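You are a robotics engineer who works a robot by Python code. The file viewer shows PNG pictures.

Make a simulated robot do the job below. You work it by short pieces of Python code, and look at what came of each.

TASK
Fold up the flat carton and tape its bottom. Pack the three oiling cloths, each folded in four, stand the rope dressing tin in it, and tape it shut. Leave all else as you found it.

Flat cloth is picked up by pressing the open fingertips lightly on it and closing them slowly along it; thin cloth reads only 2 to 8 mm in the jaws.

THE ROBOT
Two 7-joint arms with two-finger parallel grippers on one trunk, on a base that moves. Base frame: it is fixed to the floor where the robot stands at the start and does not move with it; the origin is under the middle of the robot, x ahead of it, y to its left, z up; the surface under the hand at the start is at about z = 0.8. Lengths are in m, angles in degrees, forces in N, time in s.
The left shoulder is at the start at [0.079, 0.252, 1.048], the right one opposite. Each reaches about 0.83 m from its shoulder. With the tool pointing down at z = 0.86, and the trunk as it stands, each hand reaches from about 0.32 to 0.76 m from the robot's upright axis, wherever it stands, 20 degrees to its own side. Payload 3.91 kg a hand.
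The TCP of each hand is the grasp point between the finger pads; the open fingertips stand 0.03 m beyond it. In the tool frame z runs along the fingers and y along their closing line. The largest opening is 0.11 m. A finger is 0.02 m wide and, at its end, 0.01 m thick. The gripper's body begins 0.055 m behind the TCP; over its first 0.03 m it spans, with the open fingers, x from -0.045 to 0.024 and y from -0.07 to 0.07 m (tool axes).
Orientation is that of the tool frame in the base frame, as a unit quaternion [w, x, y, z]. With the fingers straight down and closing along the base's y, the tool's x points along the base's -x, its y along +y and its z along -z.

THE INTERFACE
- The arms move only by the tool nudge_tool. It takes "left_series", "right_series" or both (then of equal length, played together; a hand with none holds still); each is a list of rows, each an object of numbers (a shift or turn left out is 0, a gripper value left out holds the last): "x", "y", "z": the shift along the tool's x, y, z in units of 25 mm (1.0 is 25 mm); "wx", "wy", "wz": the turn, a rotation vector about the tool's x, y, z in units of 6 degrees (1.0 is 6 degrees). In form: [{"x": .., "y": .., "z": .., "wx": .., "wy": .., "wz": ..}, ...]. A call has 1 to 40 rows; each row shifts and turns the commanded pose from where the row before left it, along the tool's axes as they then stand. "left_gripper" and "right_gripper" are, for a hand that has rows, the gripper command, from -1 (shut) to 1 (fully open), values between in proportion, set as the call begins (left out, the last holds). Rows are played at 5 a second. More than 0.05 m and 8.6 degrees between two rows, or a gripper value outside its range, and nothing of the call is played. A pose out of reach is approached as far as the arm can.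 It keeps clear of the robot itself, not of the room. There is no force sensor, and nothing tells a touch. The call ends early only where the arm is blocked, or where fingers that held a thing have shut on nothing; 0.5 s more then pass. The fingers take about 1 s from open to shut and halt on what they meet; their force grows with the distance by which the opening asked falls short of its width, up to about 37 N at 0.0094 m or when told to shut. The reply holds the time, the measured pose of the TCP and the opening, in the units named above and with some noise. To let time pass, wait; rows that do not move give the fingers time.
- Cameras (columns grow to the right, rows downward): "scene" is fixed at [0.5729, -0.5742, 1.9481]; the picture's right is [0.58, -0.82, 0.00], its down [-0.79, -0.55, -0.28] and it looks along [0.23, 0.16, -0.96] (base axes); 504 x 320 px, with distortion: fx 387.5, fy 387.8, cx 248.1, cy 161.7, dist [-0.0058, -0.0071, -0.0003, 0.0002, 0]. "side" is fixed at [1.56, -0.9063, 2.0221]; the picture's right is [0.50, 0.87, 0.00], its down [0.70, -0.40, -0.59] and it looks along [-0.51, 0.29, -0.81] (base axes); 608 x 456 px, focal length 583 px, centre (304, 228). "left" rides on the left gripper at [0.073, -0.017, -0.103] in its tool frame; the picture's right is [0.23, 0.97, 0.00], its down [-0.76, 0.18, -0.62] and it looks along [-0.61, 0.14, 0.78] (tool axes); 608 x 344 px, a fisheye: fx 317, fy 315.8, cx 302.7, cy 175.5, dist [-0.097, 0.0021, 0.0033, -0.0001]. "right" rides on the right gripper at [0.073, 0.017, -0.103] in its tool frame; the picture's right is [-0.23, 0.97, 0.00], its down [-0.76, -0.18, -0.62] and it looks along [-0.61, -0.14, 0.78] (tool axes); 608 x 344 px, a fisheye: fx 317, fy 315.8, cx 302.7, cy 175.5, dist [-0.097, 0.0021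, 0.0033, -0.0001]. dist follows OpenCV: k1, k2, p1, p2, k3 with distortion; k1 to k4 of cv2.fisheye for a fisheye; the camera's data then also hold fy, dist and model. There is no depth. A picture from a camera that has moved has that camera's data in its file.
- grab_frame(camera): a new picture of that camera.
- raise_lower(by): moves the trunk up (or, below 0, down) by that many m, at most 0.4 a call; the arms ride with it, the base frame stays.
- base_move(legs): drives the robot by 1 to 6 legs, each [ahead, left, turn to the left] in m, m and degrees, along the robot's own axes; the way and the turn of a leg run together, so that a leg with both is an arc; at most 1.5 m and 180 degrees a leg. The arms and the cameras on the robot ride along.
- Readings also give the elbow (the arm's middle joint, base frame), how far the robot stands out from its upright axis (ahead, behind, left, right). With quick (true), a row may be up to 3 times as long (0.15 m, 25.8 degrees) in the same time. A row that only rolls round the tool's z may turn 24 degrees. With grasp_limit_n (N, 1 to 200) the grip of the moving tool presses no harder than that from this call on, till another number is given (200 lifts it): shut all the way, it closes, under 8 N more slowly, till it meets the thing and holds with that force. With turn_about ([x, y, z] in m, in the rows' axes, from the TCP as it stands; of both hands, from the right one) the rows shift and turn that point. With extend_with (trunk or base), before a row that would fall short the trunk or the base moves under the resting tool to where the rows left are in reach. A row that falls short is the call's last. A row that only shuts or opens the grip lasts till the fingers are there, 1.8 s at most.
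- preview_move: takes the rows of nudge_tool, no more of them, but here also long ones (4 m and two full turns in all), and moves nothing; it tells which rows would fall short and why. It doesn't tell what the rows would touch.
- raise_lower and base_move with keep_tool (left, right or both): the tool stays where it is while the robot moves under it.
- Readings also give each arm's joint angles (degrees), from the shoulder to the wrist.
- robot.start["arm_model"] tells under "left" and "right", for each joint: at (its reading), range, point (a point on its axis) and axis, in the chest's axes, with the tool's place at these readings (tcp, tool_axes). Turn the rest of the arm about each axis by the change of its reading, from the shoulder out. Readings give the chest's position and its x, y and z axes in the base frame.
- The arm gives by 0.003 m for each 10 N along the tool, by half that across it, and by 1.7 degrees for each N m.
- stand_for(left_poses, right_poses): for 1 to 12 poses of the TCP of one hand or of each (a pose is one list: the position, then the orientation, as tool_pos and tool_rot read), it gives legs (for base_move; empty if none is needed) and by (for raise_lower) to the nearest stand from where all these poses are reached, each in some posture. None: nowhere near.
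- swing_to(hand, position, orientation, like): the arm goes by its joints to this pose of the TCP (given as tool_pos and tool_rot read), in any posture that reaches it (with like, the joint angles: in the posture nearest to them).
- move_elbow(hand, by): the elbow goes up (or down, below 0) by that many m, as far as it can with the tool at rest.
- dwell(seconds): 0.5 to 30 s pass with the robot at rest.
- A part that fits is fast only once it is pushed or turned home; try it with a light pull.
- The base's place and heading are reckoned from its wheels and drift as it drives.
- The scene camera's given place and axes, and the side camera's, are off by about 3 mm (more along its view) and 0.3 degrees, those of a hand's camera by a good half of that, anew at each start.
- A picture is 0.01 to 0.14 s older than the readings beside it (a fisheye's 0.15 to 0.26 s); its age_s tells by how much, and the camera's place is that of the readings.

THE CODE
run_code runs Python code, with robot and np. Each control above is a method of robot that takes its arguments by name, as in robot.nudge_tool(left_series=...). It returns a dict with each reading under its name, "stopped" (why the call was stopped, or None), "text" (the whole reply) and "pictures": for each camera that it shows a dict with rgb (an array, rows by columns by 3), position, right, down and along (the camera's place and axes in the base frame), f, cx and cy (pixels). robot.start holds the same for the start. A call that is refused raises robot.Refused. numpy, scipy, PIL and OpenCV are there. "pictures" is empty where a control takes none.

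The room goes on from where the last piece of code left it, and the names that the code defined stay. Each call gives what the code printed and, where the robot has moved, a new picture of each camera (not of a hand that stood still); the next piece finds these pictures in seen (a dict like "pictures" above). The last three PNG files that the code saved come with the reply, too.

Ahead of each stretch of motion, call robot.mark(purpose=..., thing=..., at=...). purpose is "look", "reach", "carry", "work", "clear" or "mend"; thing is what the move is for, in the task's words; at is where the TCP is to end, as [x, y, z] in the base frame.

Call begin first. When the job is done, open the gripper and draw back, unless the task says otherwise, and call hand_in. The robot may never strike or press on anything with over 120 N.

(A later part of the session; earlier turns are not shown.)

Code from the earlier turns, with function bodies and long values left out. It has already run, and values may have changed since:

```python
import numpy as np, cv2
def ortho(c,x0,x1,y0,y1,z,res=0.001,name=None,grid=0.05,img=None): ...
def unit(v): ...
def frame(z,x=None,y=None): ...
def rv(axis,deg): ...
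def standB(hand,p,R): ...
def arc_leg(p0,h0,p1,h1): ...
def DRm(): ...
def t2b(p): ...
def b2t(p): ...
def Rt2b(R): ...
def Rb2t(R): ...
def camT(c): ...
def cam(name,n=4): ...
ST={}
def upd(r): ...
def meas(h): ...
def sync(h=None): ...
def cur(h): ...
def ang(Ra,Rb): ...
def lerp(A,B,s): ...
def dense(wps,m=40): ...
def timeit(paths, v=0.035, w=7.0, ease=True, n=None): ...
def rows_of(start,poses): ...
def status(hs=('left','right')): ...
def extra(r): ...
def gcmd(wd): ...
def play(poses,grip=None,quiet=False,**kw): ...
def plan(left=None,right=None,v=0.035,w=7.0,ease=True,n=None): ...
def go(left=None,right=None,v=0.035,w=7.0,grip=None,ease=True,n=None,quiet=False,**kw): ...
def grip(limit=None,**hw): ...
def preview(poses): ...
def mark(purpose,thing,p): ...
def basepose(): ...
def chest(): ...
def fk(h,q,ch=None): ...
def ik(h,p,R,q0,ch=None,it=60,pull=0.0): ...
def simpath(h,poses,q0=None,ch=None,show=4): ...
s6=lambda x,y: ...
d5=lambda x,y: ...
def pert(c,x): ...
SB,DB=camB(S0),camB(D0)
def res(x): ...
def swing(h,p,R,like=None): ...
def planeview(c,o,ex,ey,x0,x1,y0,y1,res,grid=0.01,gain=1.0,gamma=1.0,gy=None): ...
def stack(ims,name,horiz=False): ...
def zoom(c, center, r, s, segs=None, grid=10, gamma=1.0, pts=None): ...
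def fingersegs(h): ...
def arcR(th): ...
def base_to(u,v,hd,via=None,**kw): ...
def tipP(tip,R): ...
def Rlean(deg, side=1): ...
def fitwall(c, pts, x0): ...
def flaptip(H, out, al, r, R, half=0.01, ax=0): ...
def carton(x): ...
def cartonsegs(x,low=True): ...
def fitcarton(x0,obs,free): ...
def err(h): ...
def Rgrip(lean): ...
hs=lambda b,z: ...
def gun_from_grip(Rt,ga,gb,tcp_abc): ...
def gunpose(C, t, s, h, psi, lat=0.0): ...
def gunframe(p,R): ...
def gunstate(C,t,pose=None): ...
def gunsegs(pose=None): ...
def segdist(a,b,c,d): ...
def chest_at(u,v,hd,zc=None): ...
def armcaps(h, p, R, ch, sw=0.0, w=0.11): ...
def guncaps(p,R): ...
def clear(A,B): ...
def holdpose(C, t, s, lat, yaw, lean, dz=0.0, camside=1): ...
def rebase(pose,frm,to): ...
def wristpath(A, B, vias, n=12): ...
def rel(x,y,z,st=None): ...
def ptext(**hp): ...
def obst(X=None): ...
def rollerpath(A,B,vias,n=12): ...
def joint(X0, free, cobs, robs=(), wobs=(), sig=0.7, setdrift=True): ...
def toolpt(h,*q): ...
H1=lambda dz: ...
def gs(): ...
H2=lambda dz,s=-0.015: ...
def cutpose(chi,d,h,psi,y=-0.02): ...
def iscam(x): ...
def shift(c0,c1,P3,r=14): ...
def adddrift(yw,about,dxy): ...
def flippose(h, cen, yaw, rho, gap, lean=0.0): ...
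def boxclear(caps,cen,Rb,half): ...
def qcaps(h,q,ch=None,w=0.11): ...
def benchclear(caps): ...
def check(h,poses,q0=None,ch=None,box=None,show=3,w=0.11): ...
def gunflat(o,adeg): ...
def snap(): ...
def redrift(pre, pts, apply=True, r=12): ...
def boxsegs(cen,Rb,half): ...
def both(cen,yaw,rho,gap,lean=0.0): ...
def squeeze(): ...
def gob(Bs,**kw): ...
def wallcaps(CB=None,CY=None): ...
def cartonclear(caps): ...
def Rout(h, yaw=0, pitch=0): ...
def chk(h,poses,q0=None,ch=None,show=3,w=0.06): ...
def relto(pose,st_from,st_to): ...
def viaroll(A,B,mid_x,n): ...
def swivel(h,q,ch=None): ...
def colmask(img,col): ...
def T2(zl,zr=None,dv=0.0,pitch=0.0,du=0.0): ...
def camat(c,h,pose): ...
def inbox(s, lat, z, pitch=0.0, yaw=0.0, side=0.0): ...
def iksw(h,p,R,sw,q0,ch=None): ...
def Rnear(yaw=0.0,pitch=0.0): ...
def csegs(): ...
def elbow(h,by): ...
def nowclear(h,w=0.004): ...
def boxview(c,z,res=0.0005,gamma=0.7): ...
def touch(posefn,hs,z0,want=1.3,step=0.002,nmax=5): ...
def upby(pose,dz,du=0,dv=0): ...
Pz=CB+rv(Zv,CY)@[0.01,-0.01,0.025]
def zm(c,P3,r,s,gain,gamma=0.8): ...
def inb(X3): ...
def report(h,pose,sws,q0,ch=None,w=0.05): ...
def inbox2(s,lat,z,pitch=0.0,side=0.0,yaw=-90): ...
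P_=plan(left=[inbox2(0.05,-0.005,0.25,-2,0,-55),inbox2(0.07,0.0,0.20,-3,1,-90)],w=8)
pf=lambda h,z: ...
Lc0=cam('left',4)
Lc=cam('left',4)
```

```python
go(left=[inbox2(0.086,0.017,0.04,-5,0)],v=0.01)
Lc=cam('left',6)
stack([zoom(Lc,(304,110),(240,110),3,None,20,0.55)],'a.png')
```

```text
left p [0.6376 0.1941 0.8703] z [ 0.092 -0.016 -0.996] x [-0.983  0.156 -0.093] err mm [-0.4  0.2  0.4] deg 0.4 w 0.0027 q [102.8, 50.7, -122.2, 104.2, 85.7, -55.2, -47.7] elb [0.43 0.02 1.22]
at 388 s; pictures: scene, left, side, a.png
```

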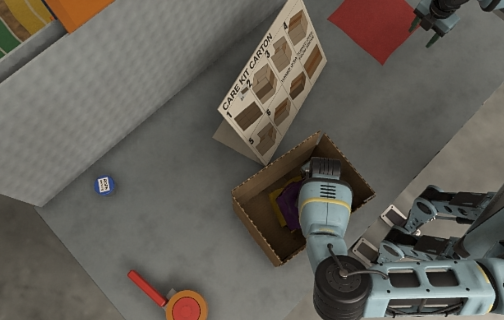

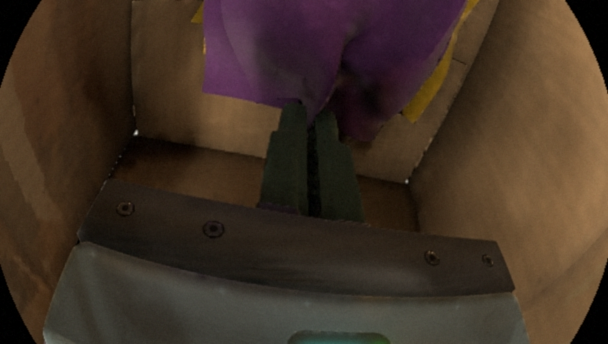

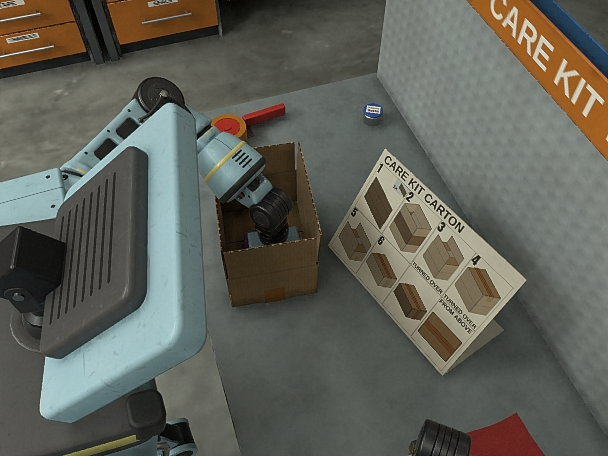

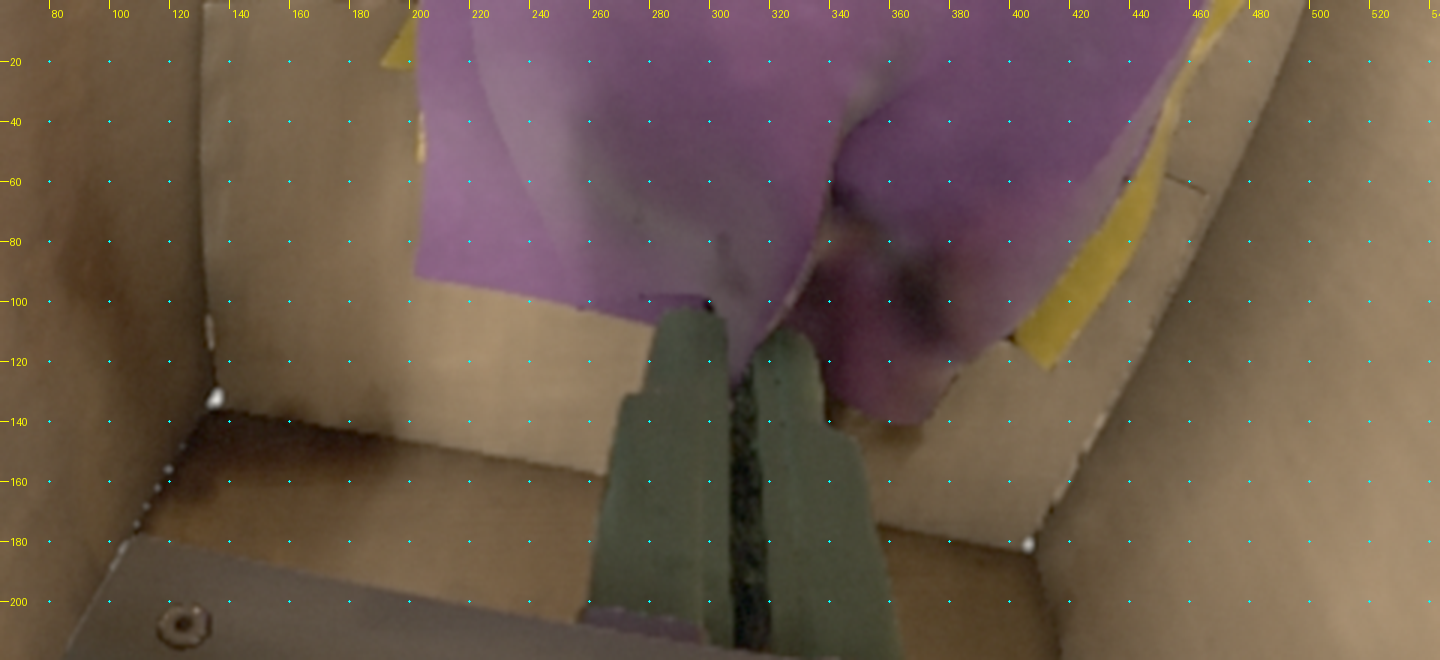

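```python
go(left=[inbox2(0.091,0.017,0.0135,-5,0)],v=0.01,quiet=True); print(err('left'))
play({'left':[cur('left')]*3},{'left':0.055},quiet=True); print(ST['left_width'],err('left'))
Lc=cam('left',6)
stack([zoom(Lc,(304,110),(240,110),3,None,20,0.55)],'a.png')
```

```text
[-0.7824 -0.3858  1.2142]
0.0551 [-0.5184 -0.7468  1.1142]
at 391 s; pictures: scene, left, side, a.png
```

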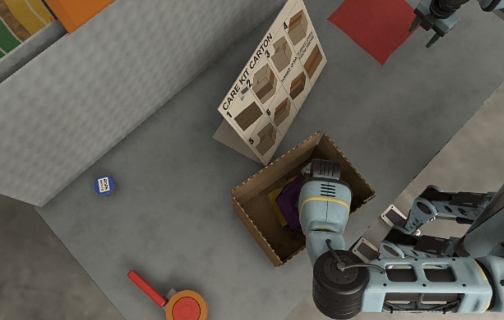

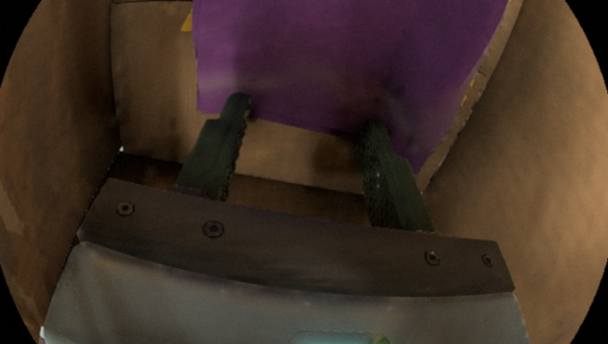

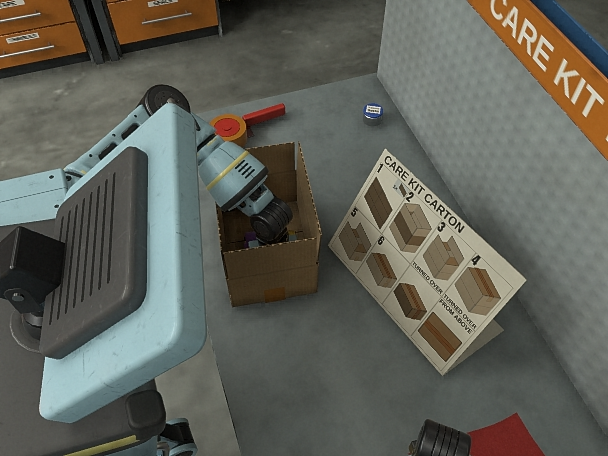

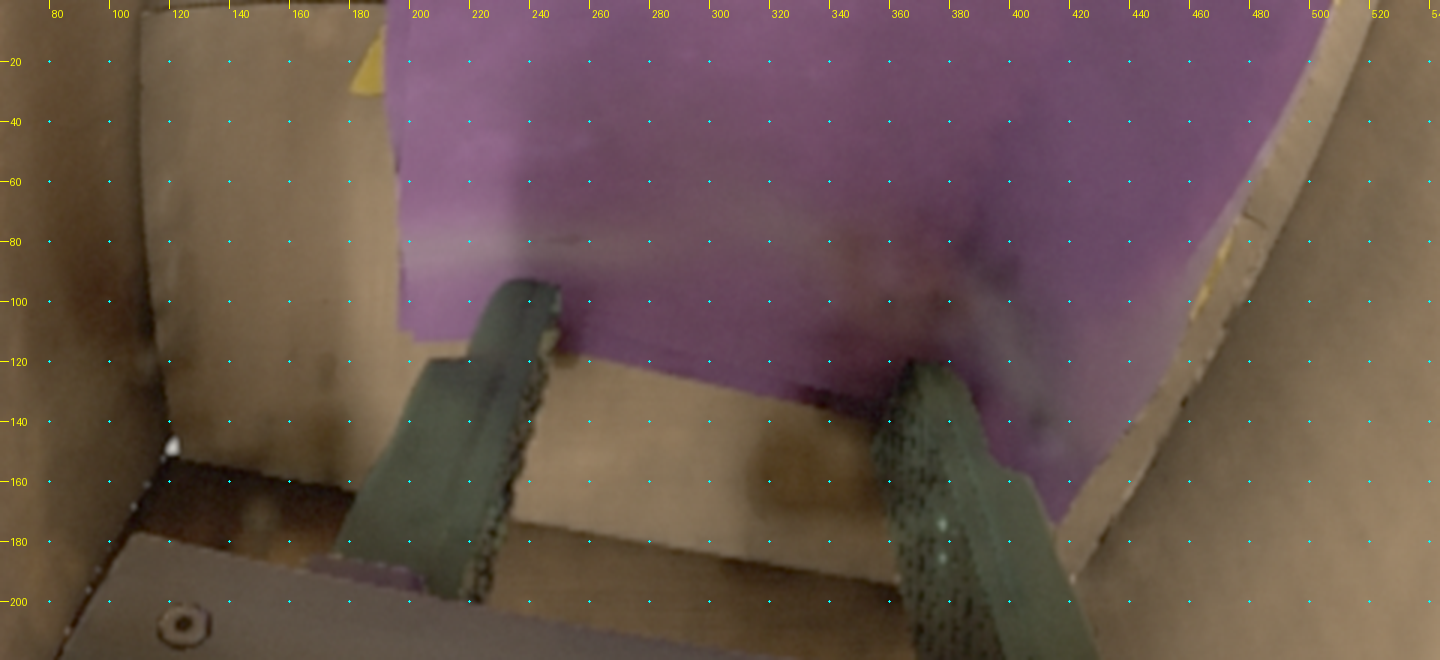

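```python
pf=lambda h,z:inbox2(0.090,0.017,z,-4.5,0)
go(left=[pf('left',0.0112)],quiet=True); print(err('left'))
zc=touch(pf,('left',),{'left':0.0112},want=3.8,nmax=2)
grip(7.9,left=0.0)
Lc=cam('left',6)
stack([zoom(Lc,(304,110),(240,110),3,None,20,0.55)],'a.png')
```

```text
[ 0.4909 -0.7124  2.9925]
{'left': (np.float64(0.0104), np.float64(3.7))}
left p [0.6424 0.1925 0.8439] z [ 0.078 -0.01  -0.997] x [-0.985  0.157 -0.079] err mm [ 0.2 -0.8  3.6] deg 0.2 w 0.0129 q [99.2, 48.5, -122.2, 102.0, 82.7, -53.3, -46.0] elb [0.44 0.03 1.21]
at 395 s; pictures: scene, left, side, a.png
```

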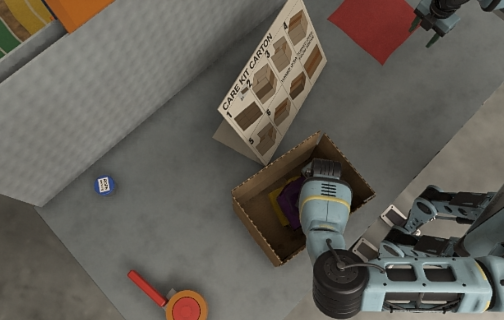

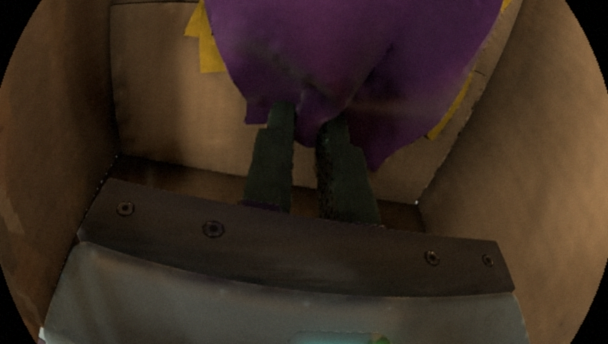

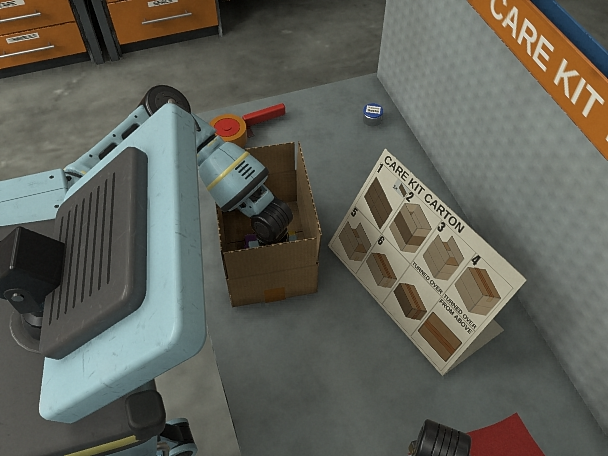

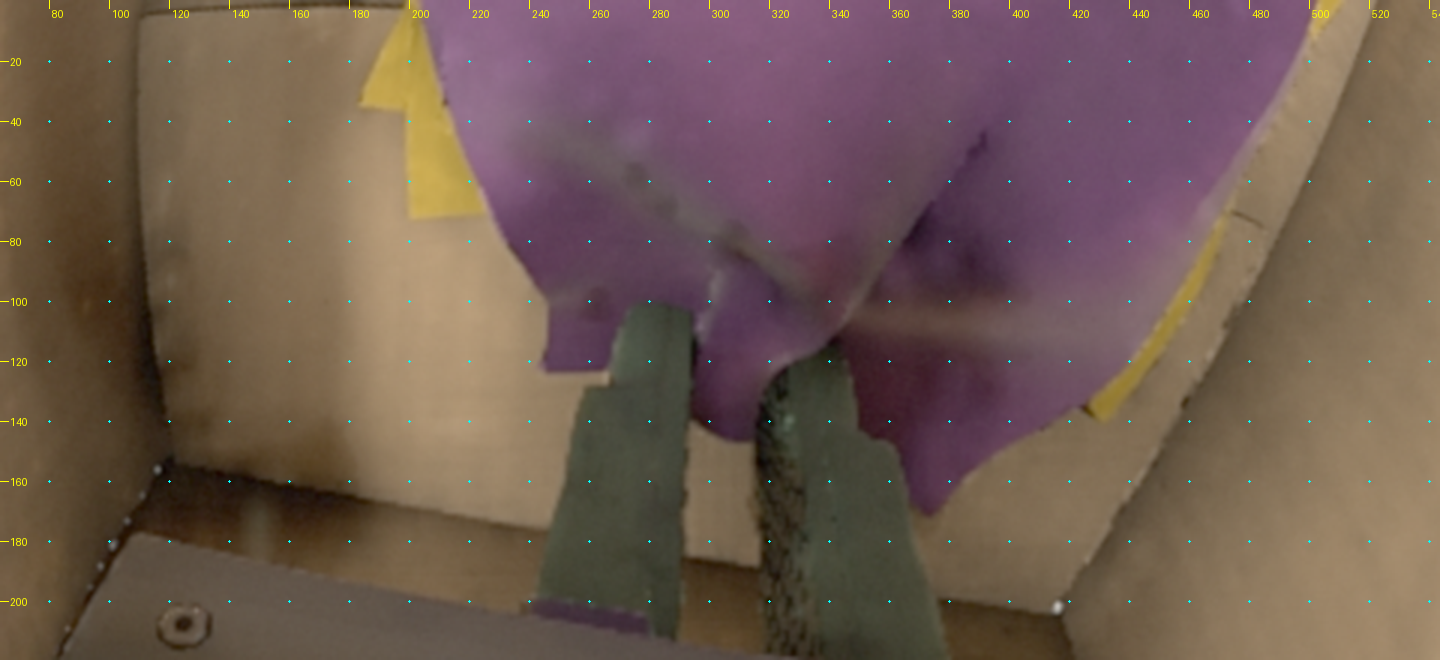

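```python
play({'left':[pf('left',0.013)]*4},{'left':0.0},quiet=True); print(ST['left_width'])
go(left=[inbox2(0.083,0.017,0.04,-4,0),inbox2(0.045,0.017,0.10,0,0)],v=0.014)
Lc=cam('left',6); S=cam('scene',8); D=cam('side',8)
stack([zoom(Lc,(304,110),(240,110),3,None,20,0.55)],'a.png')
stack([zm(S,Pz,50,8,2.0),zm(D,Pz+[-0.03,0,0.03],50,8,2.0)],'b.png',True)
```

```text
0.0129
left p [0.5998 0.1992 0.9307] z [ 0.006 -0.002 -1.   ] x [-0.988  0.157 -0.006] err mm [-0.3 -0.6  0.7] deg 0.4 w 0.0125 q [110.8, 55.9, -121.4, 107.8, 86.9, -64.9, -50.1] elb [ 0.41 -0.01  1.25]
at 399 s; pictures: scene, left, side, a.png, b.png
```

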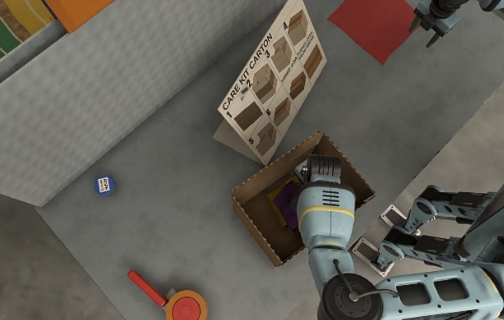

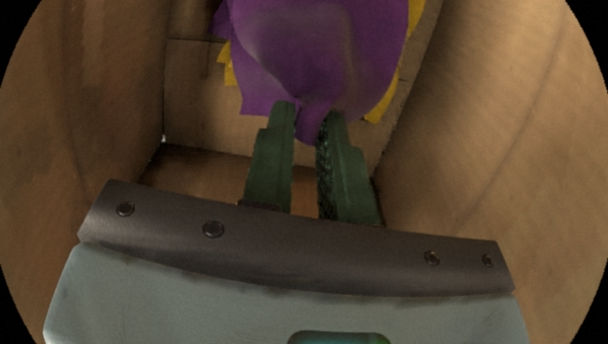

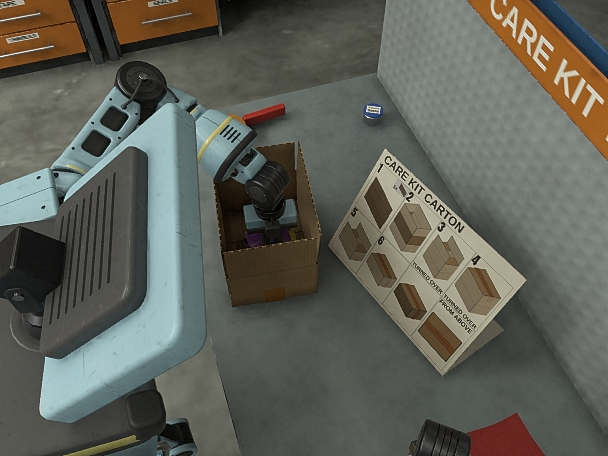

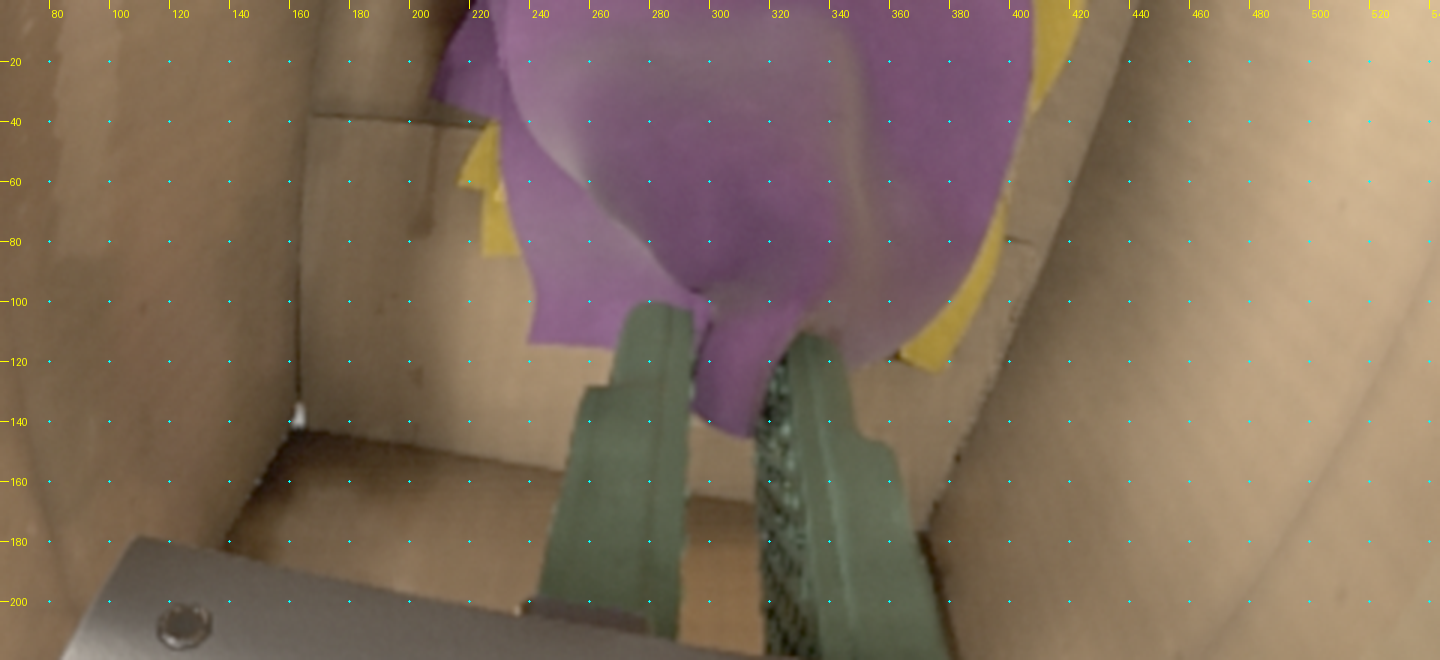

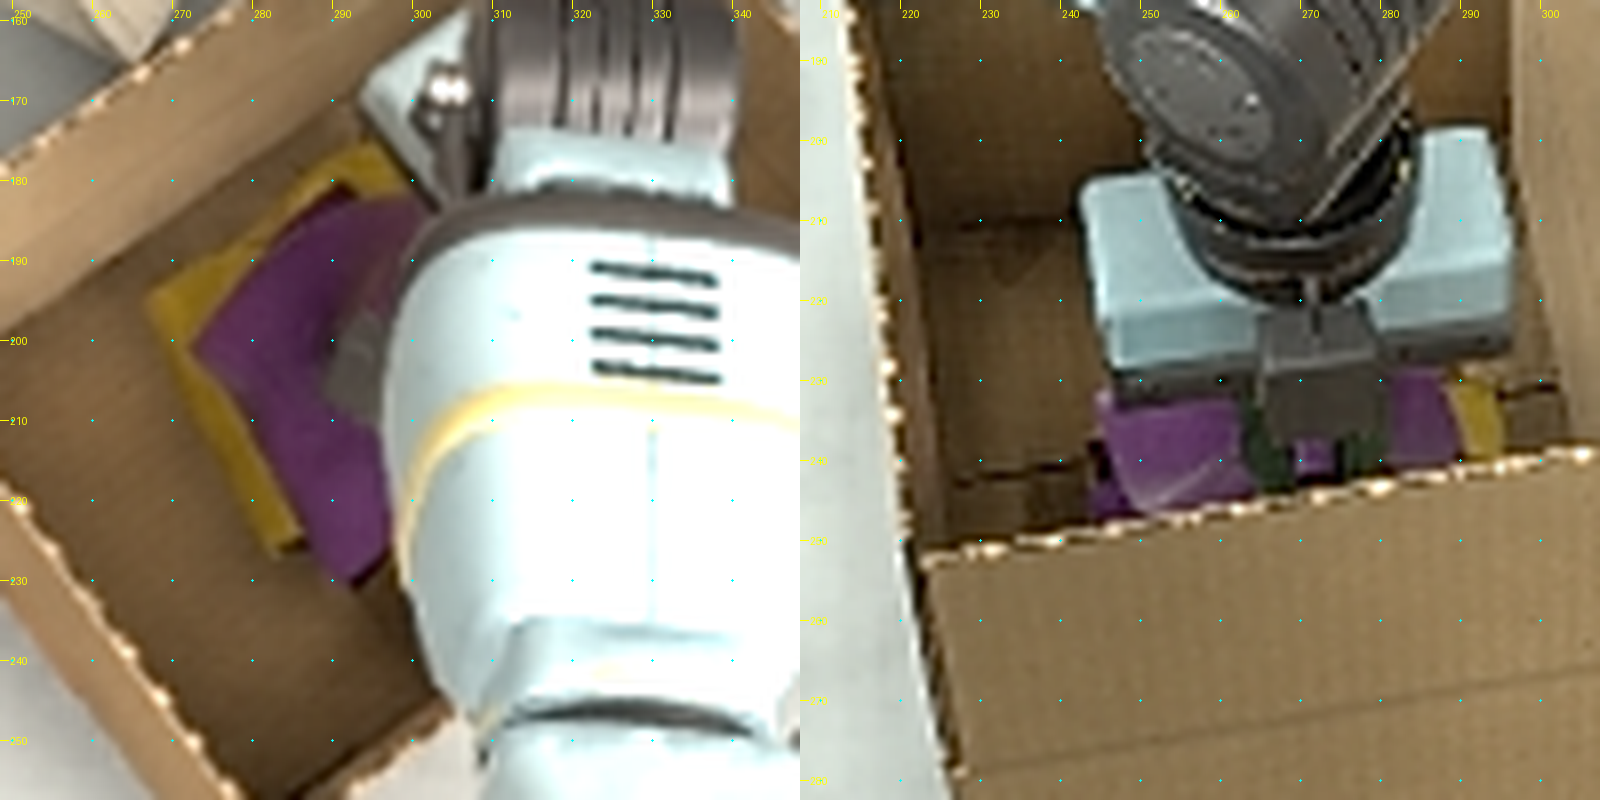

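```python
go(left=[inbox2(0.015,0.017,0.128,3,0),inbox2(-0.015,0.017,0.148,7,0)],v=0.012); nowclear('left',0.012)
Lc=cam('left',6); S=cam('scene',8); D=cam('side',8)
stack([zoom(Lc,(304,110),(240,110),3,None,20,0.55)],'a.png')
stack([zm(S,Pz,50,8,2.0),zm(D,Pz+[-0.03,0,0.05],50,8,2.0)],'b.png',True)
```

```text
left p [0.5442 0.2074 0.9787] z [-0.12   0.019 -0.993] x [-0.98   0.156  0.121] err mm [-0.2 -1.2  0.9] deg 0.2 w 0.0125 q [118.4, 60.3, -122.6, 107.6, 85.8, -73.6, -54.7] elb [ 0.39 -0.03  1.27]
sw 18 clear [0.143, 0.098, 0.095, -0.002, 0.07]
at 401 s; pictures: scene, left, side, a.png, b.png
```

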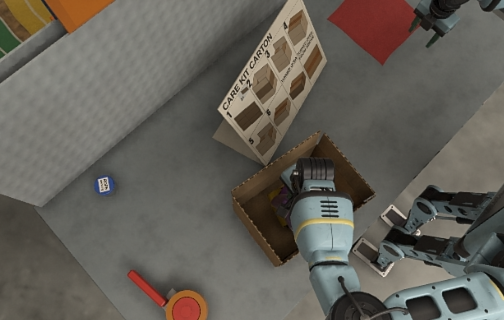

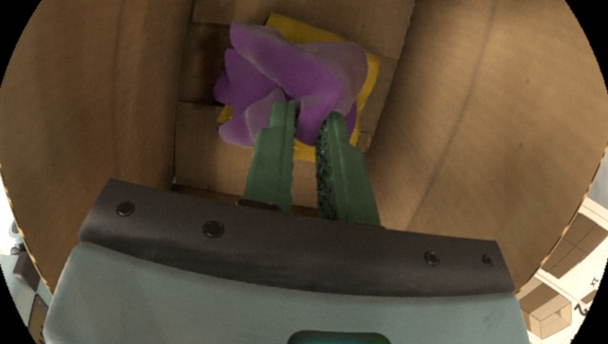

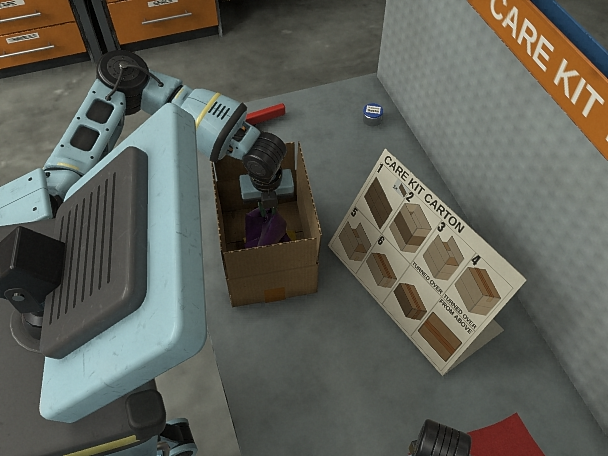

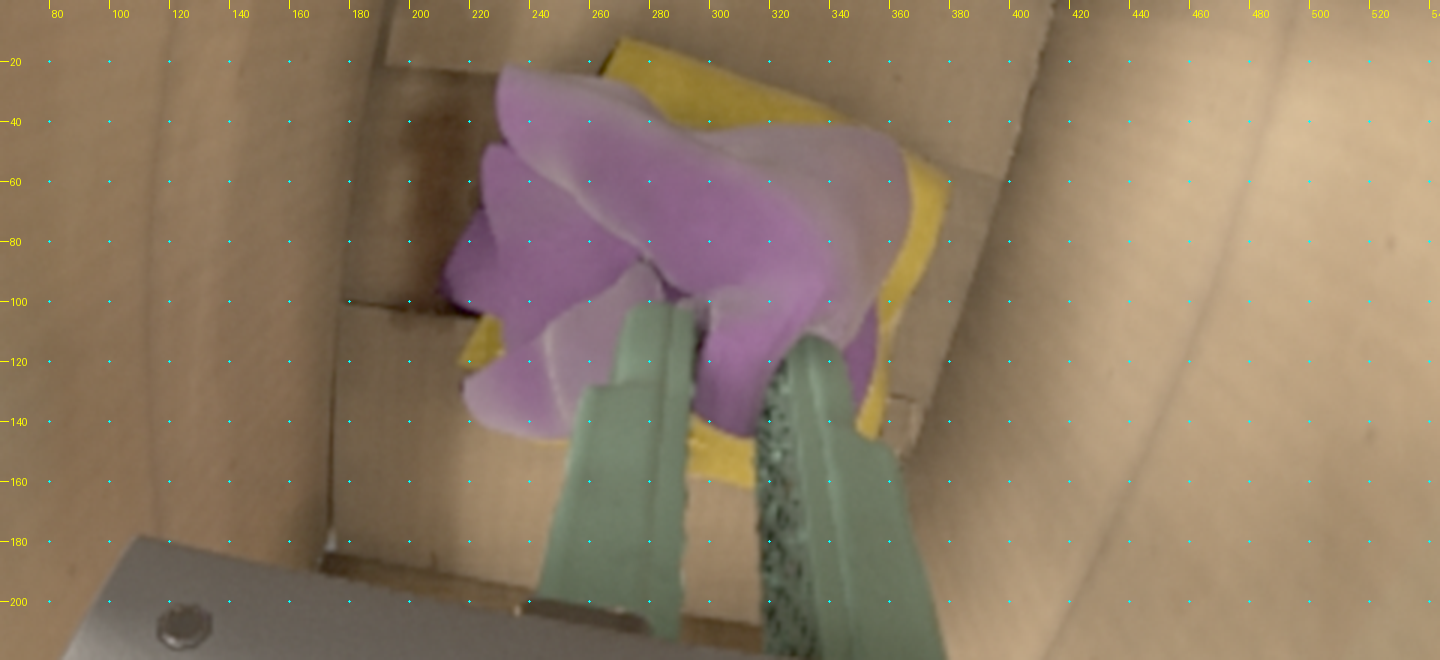

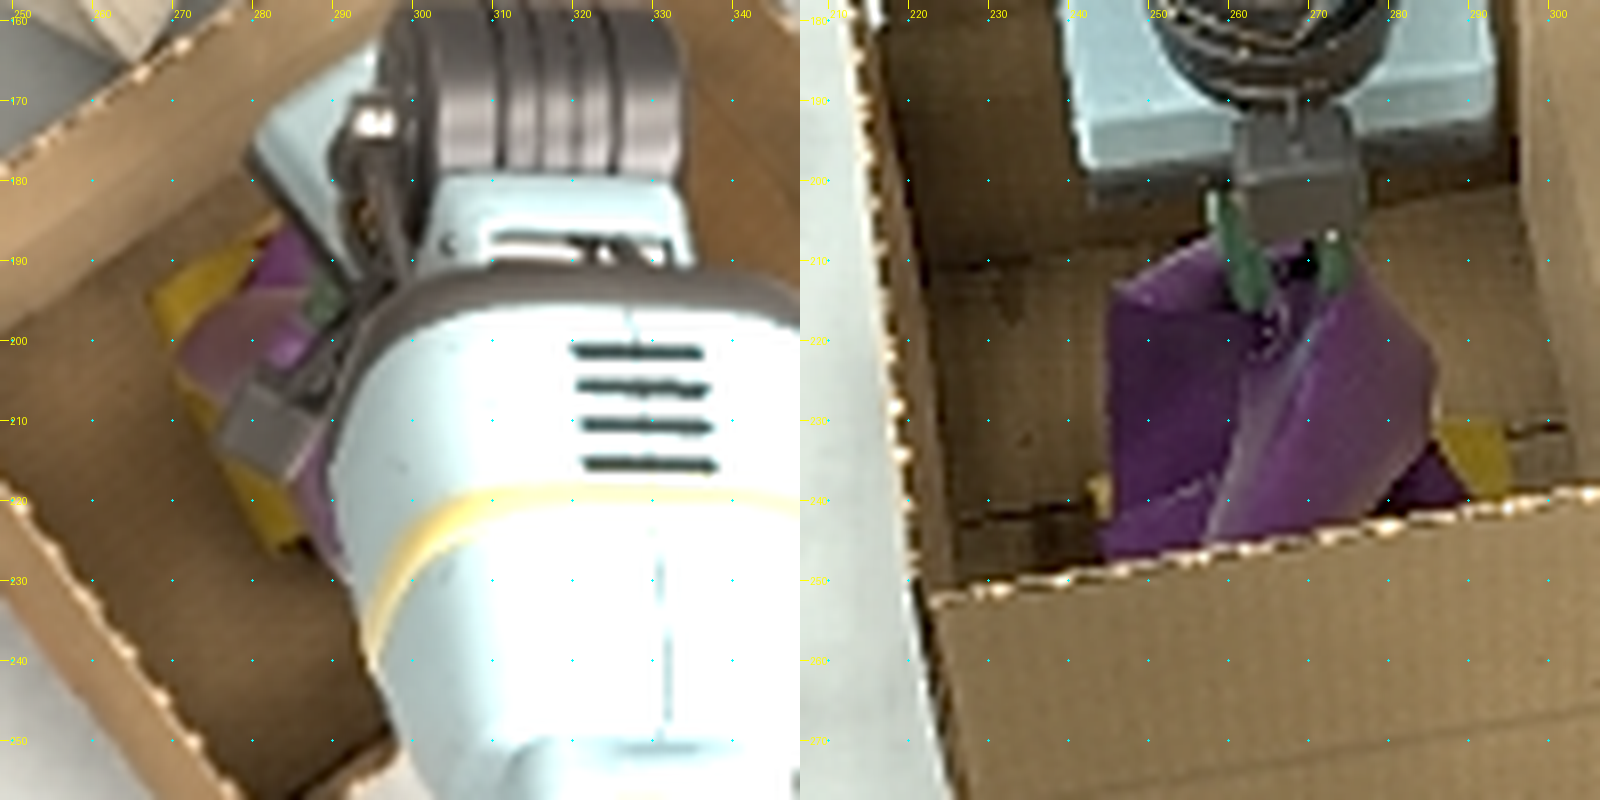

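```python
mark('mend','oiling cloth (purple): take it out to fold it anew',[0.93,0.2,1.17])
P_=plan(left=[inbox2(-0.005,0.017,0.24,5,0),inbox2(0.01,0.012,0.36,3,-10)],v=0.018); preview(P_); play(P_)
Lc=cam('left',6); S=cam('scene',8); D=cam('side',8)
stack([zoom(Lc,(304,110),(240,110),3,None,20,0.55)],'a.png')
stack([zm(S,Pz,60,6,1.8),zm(D,Pz+[-0.03,0,0.15],60,6,1.8)],'b.png',True)
```

```text
every row is in reach
left p [0.5651 0.1935 1.1903] z [-0.021  0.179 -0.984] x [-0.988  0.146  0.048] err mm [-0.4 -1.5  0.8] deg 0.2 w 0.0125 q [139.7, 66.0, -109.6, 113.3, 100.9, -90.9, -55.5] elb [ 0.38 -0.08  1.33]
at 407 s; pictures: scene, left, side, a.png, b.png
```

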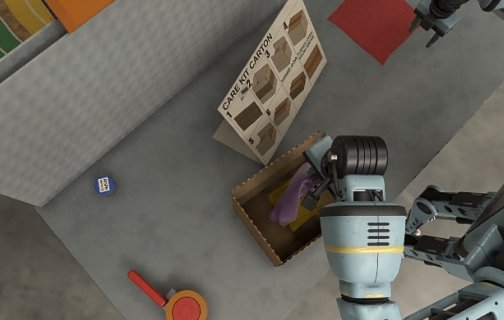

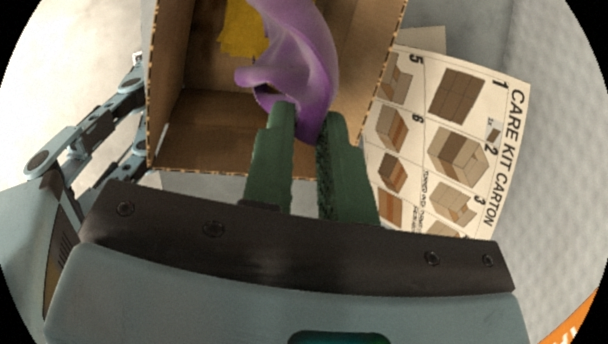

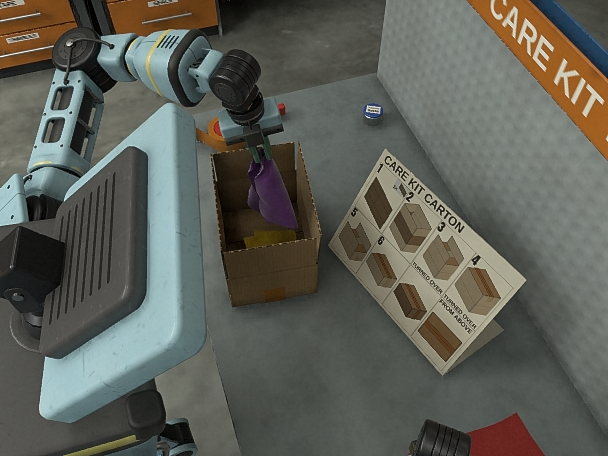

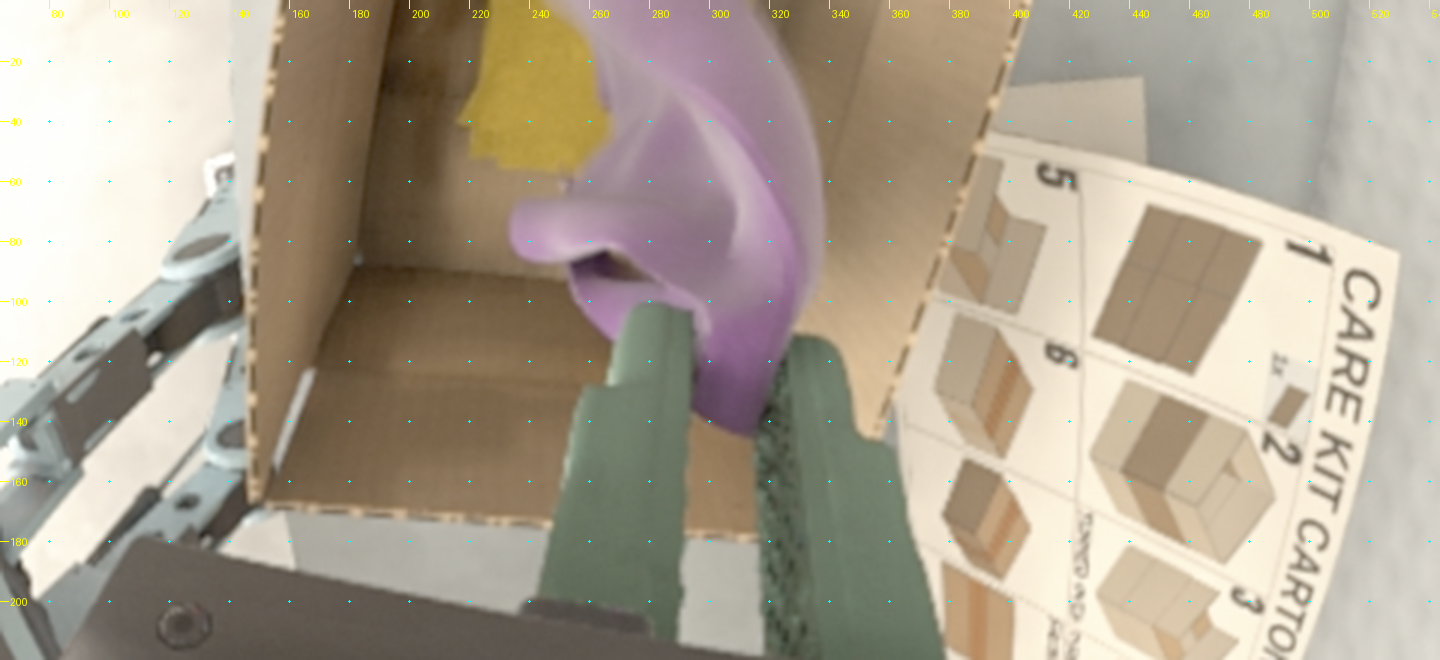

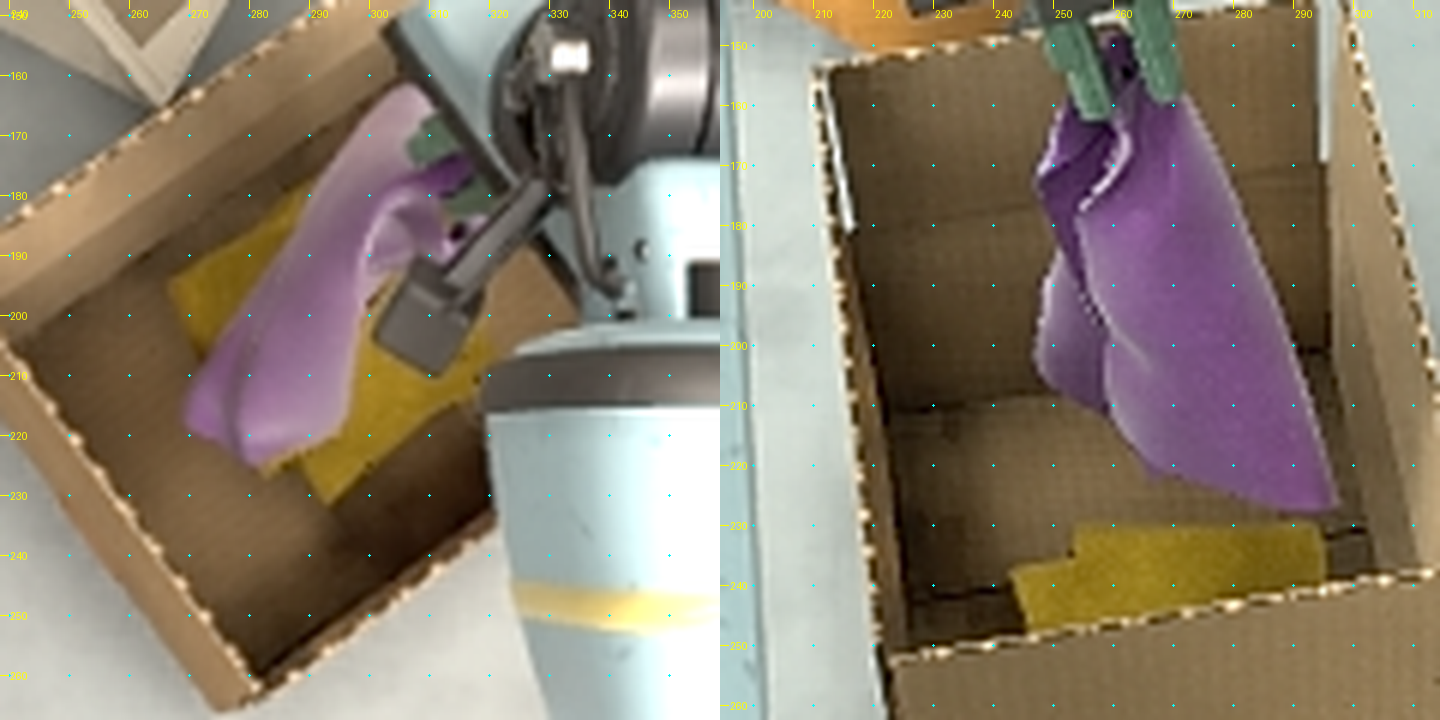

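```python
Rh=rv([1,0,0],25)@Rnear(-95)
wl=[inbox2(0.06,0.012,0.455,0,-25),tipP(np.array([0.78,0.17,1.27]),Rh),tipP(np.array([0.87,0.17,1.22]),rv([1,0,0],15)@Rnear(-92)),tipP(np.array([0.88,0.17,1.13]),Rnear(-90))]
P_=plan(left=wl,v=0.03); chk('left',P_['left'],w=0.012); preview(P_); play(P_)
Lc=cam('left',6); S=cam('scene',8); D=cam('side',8); Rc=cam('right',6)
Pq=np.array([0.88,0.17,0.98])
stack([zm(S,Pq,60,6,1.5),zm(D,Pq,75,6,1.5)],'b.png',True)
stack([zoom(Lc,(304,110),(240,110),2,None,20,0.7),zoom(Rc,(304,172),(304,172),1.5,None,50,0.7)],'a.png')
```

```text
l 0 [ 139.   66. -106.  114.  101.  -92.  -54.] card 0.289 bench 0.370 (np.float64(0.156), 'F', 7) elb [ 0.38 -0.08  1.33] 
l 3 [140.  66. -93. 118. 102. -92. -47.] card 0.344 bench 0.423 (np.float64(0.226), 'R', 6) elb [ 0.38 -0.08  1.34] 
l 6 [141.  53. -91. 121. 103. -92. -30.] card 0.378 bench 0.423 (np.float64(0.222), 'R', 6) elb [ 0.42 -0.04  1.38] 
l 9 [143.  38. -90. 119. 105. -91. -16.] card 0.411 bench 0.423 (np.float64(0.245), 'R', 6) elb [0.49 0.   1.42] 
l 12 [138.  25. -93. 111. 108. -88.  -8.] card 0.407 bench 0.422 (np.float64(0.248), 'R', 6) elb [0.56 0.05 1.42] 
l 15 [129.  20. -97. 106. 111. -85.  -9.] card 0.363 bench 0.344 (np.float64(0.208), 'R', 7) elb [0.58 0.09 1.38] 
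l 16 [127.  20. -98. 105. 112. -85. -10.] card 0.351 bench 0.330 (np.float64(0.201), 'R', 7) elb [0.58 0.09 1.36] 
every row is in reach
left p [0.8803 0.1683 1.1597] z [-0.006  0.003 -1.   ] x [-1.     0.     0.006] err mm [ 0.3 -1.7 -0.3] deg 0.4 w 0.0125 q [132.8, 18.4, -104.9, 105.2, 116.5, -79.2, -11.8] elb [0.59 0.08 1.39]
at 418 s; pictures: scene, left, side, b.png, a.png
```

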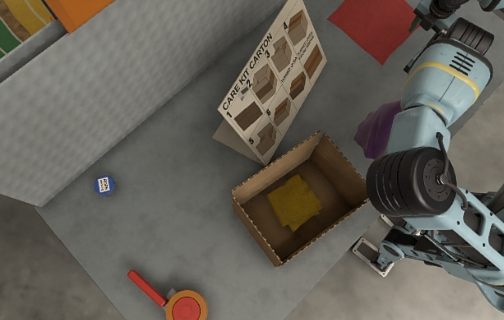

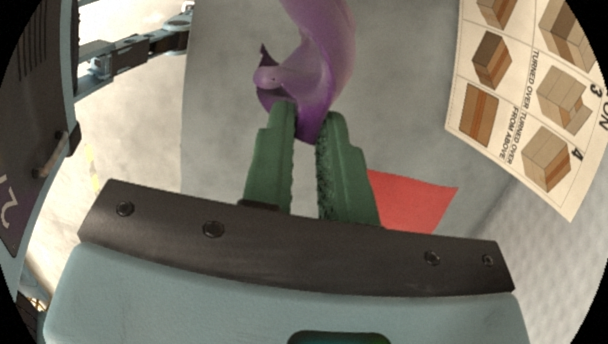

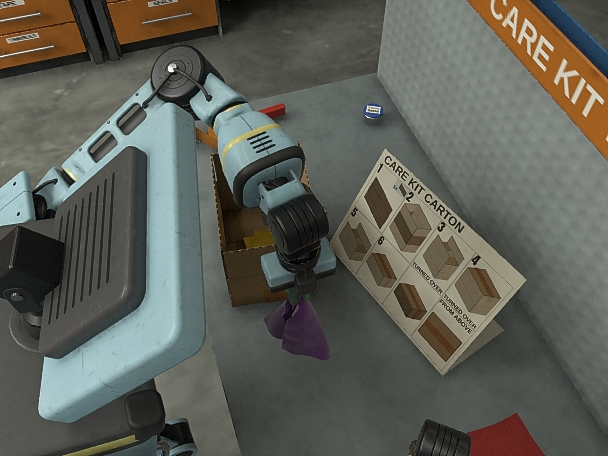

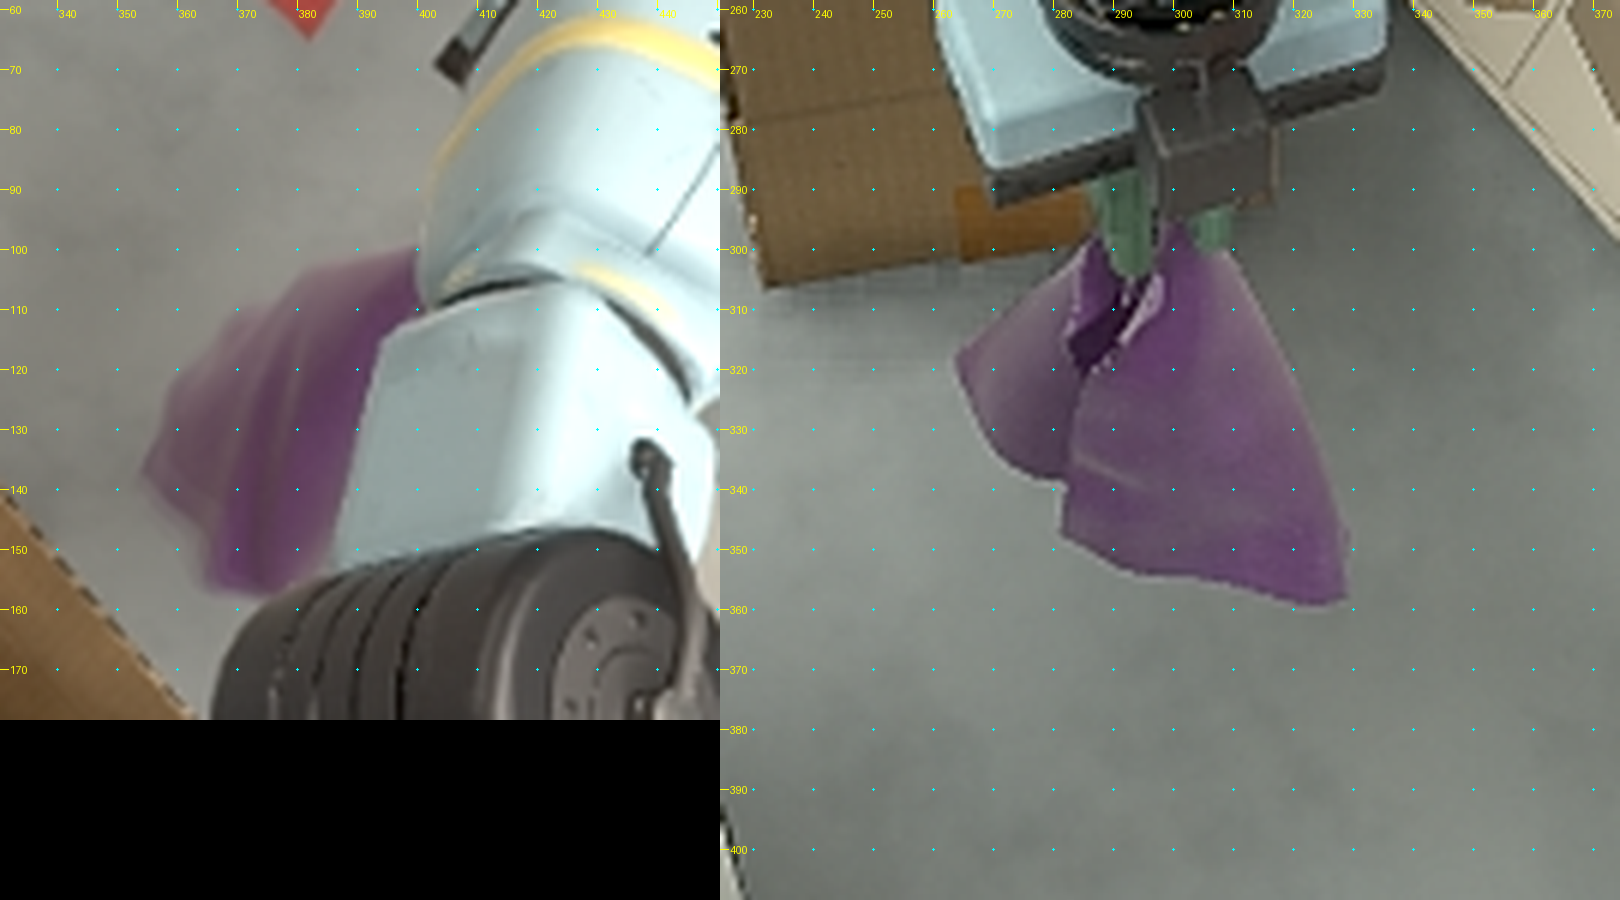

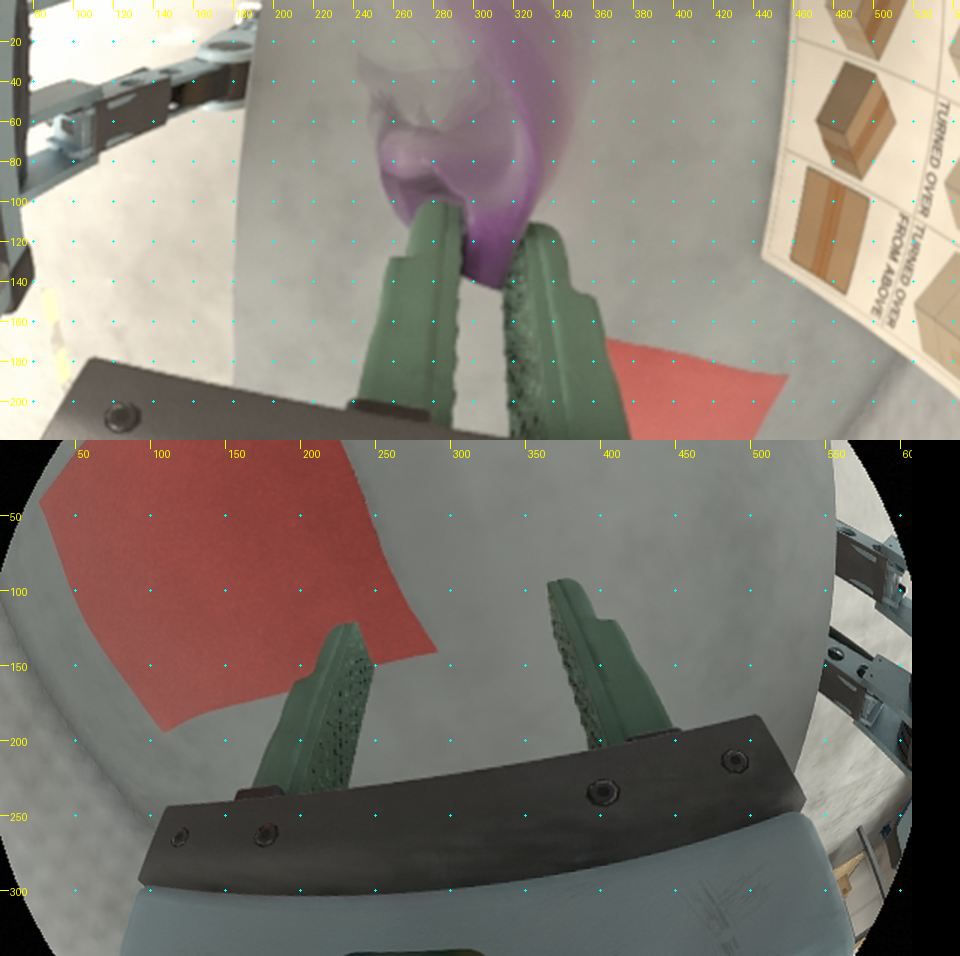

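```python
mark('mend','oiling cloth (purple): spread it flat',[0.84,0.18,0.85])
base_to(1.095,-0.27,95)
P_=plan(left=[tipP(np.array([1.13,0.18,1.125]),Rnear(0))],v=0.025,w=6); preview(P_); play(P_)
Rc=cam('right',4); Lc=cam('left',2); D=cam('side',2)
stack([ortho(Rc,1.05,1.45,0.2,0.6,0.803,0.0007),ortho(SB,1.05,1.45,0.2,0.6,0.803,0.0007)],'a.png',True)
```

```text
base (array([ 1.0881, -0.2645]), np.float64(94.82487374005375)) [0.54, 0.28, 0.4, 0.55]
left p [1.0234 0.1127 1.1604] z [ 0.  0. -1.] x [-0.999 -0.05   0.   ] err mm [0. 0. 0.] deg 0.0 w 0.0125 q [132.7, 18.7, -104.8, 105.0, 116.7, -79.2, -12.2] elb [0.74 0.01 1.39]
right p [1.3296 0.2421 0.9501] z [-0.002  0.002 -1.   ] x [ 1.    -0.016 -0.002] err mm [0. 0. 0.] deg 0.0 w 0.06 q [86.6, 48.7, -84.3, 95.1, 78.9, -84.5, -37.6] elb [1.55 0.03 1.18]
every row is in reach
left p [1.1297 0.1809 1.1547] z [ 0.003  0.    -1.   ] x [-0.001 -1.    -0.   ] err mm [-0.3  0.9 -0.3] deg 0.2 w 0.0129 q [134.8, -5.2, -115.1, 74.9, 129.6, -75.3, 62.4] elb [0.87 0.02 1.4 ]
at 428 s; pictures: scene, right, left, side, a.png
```

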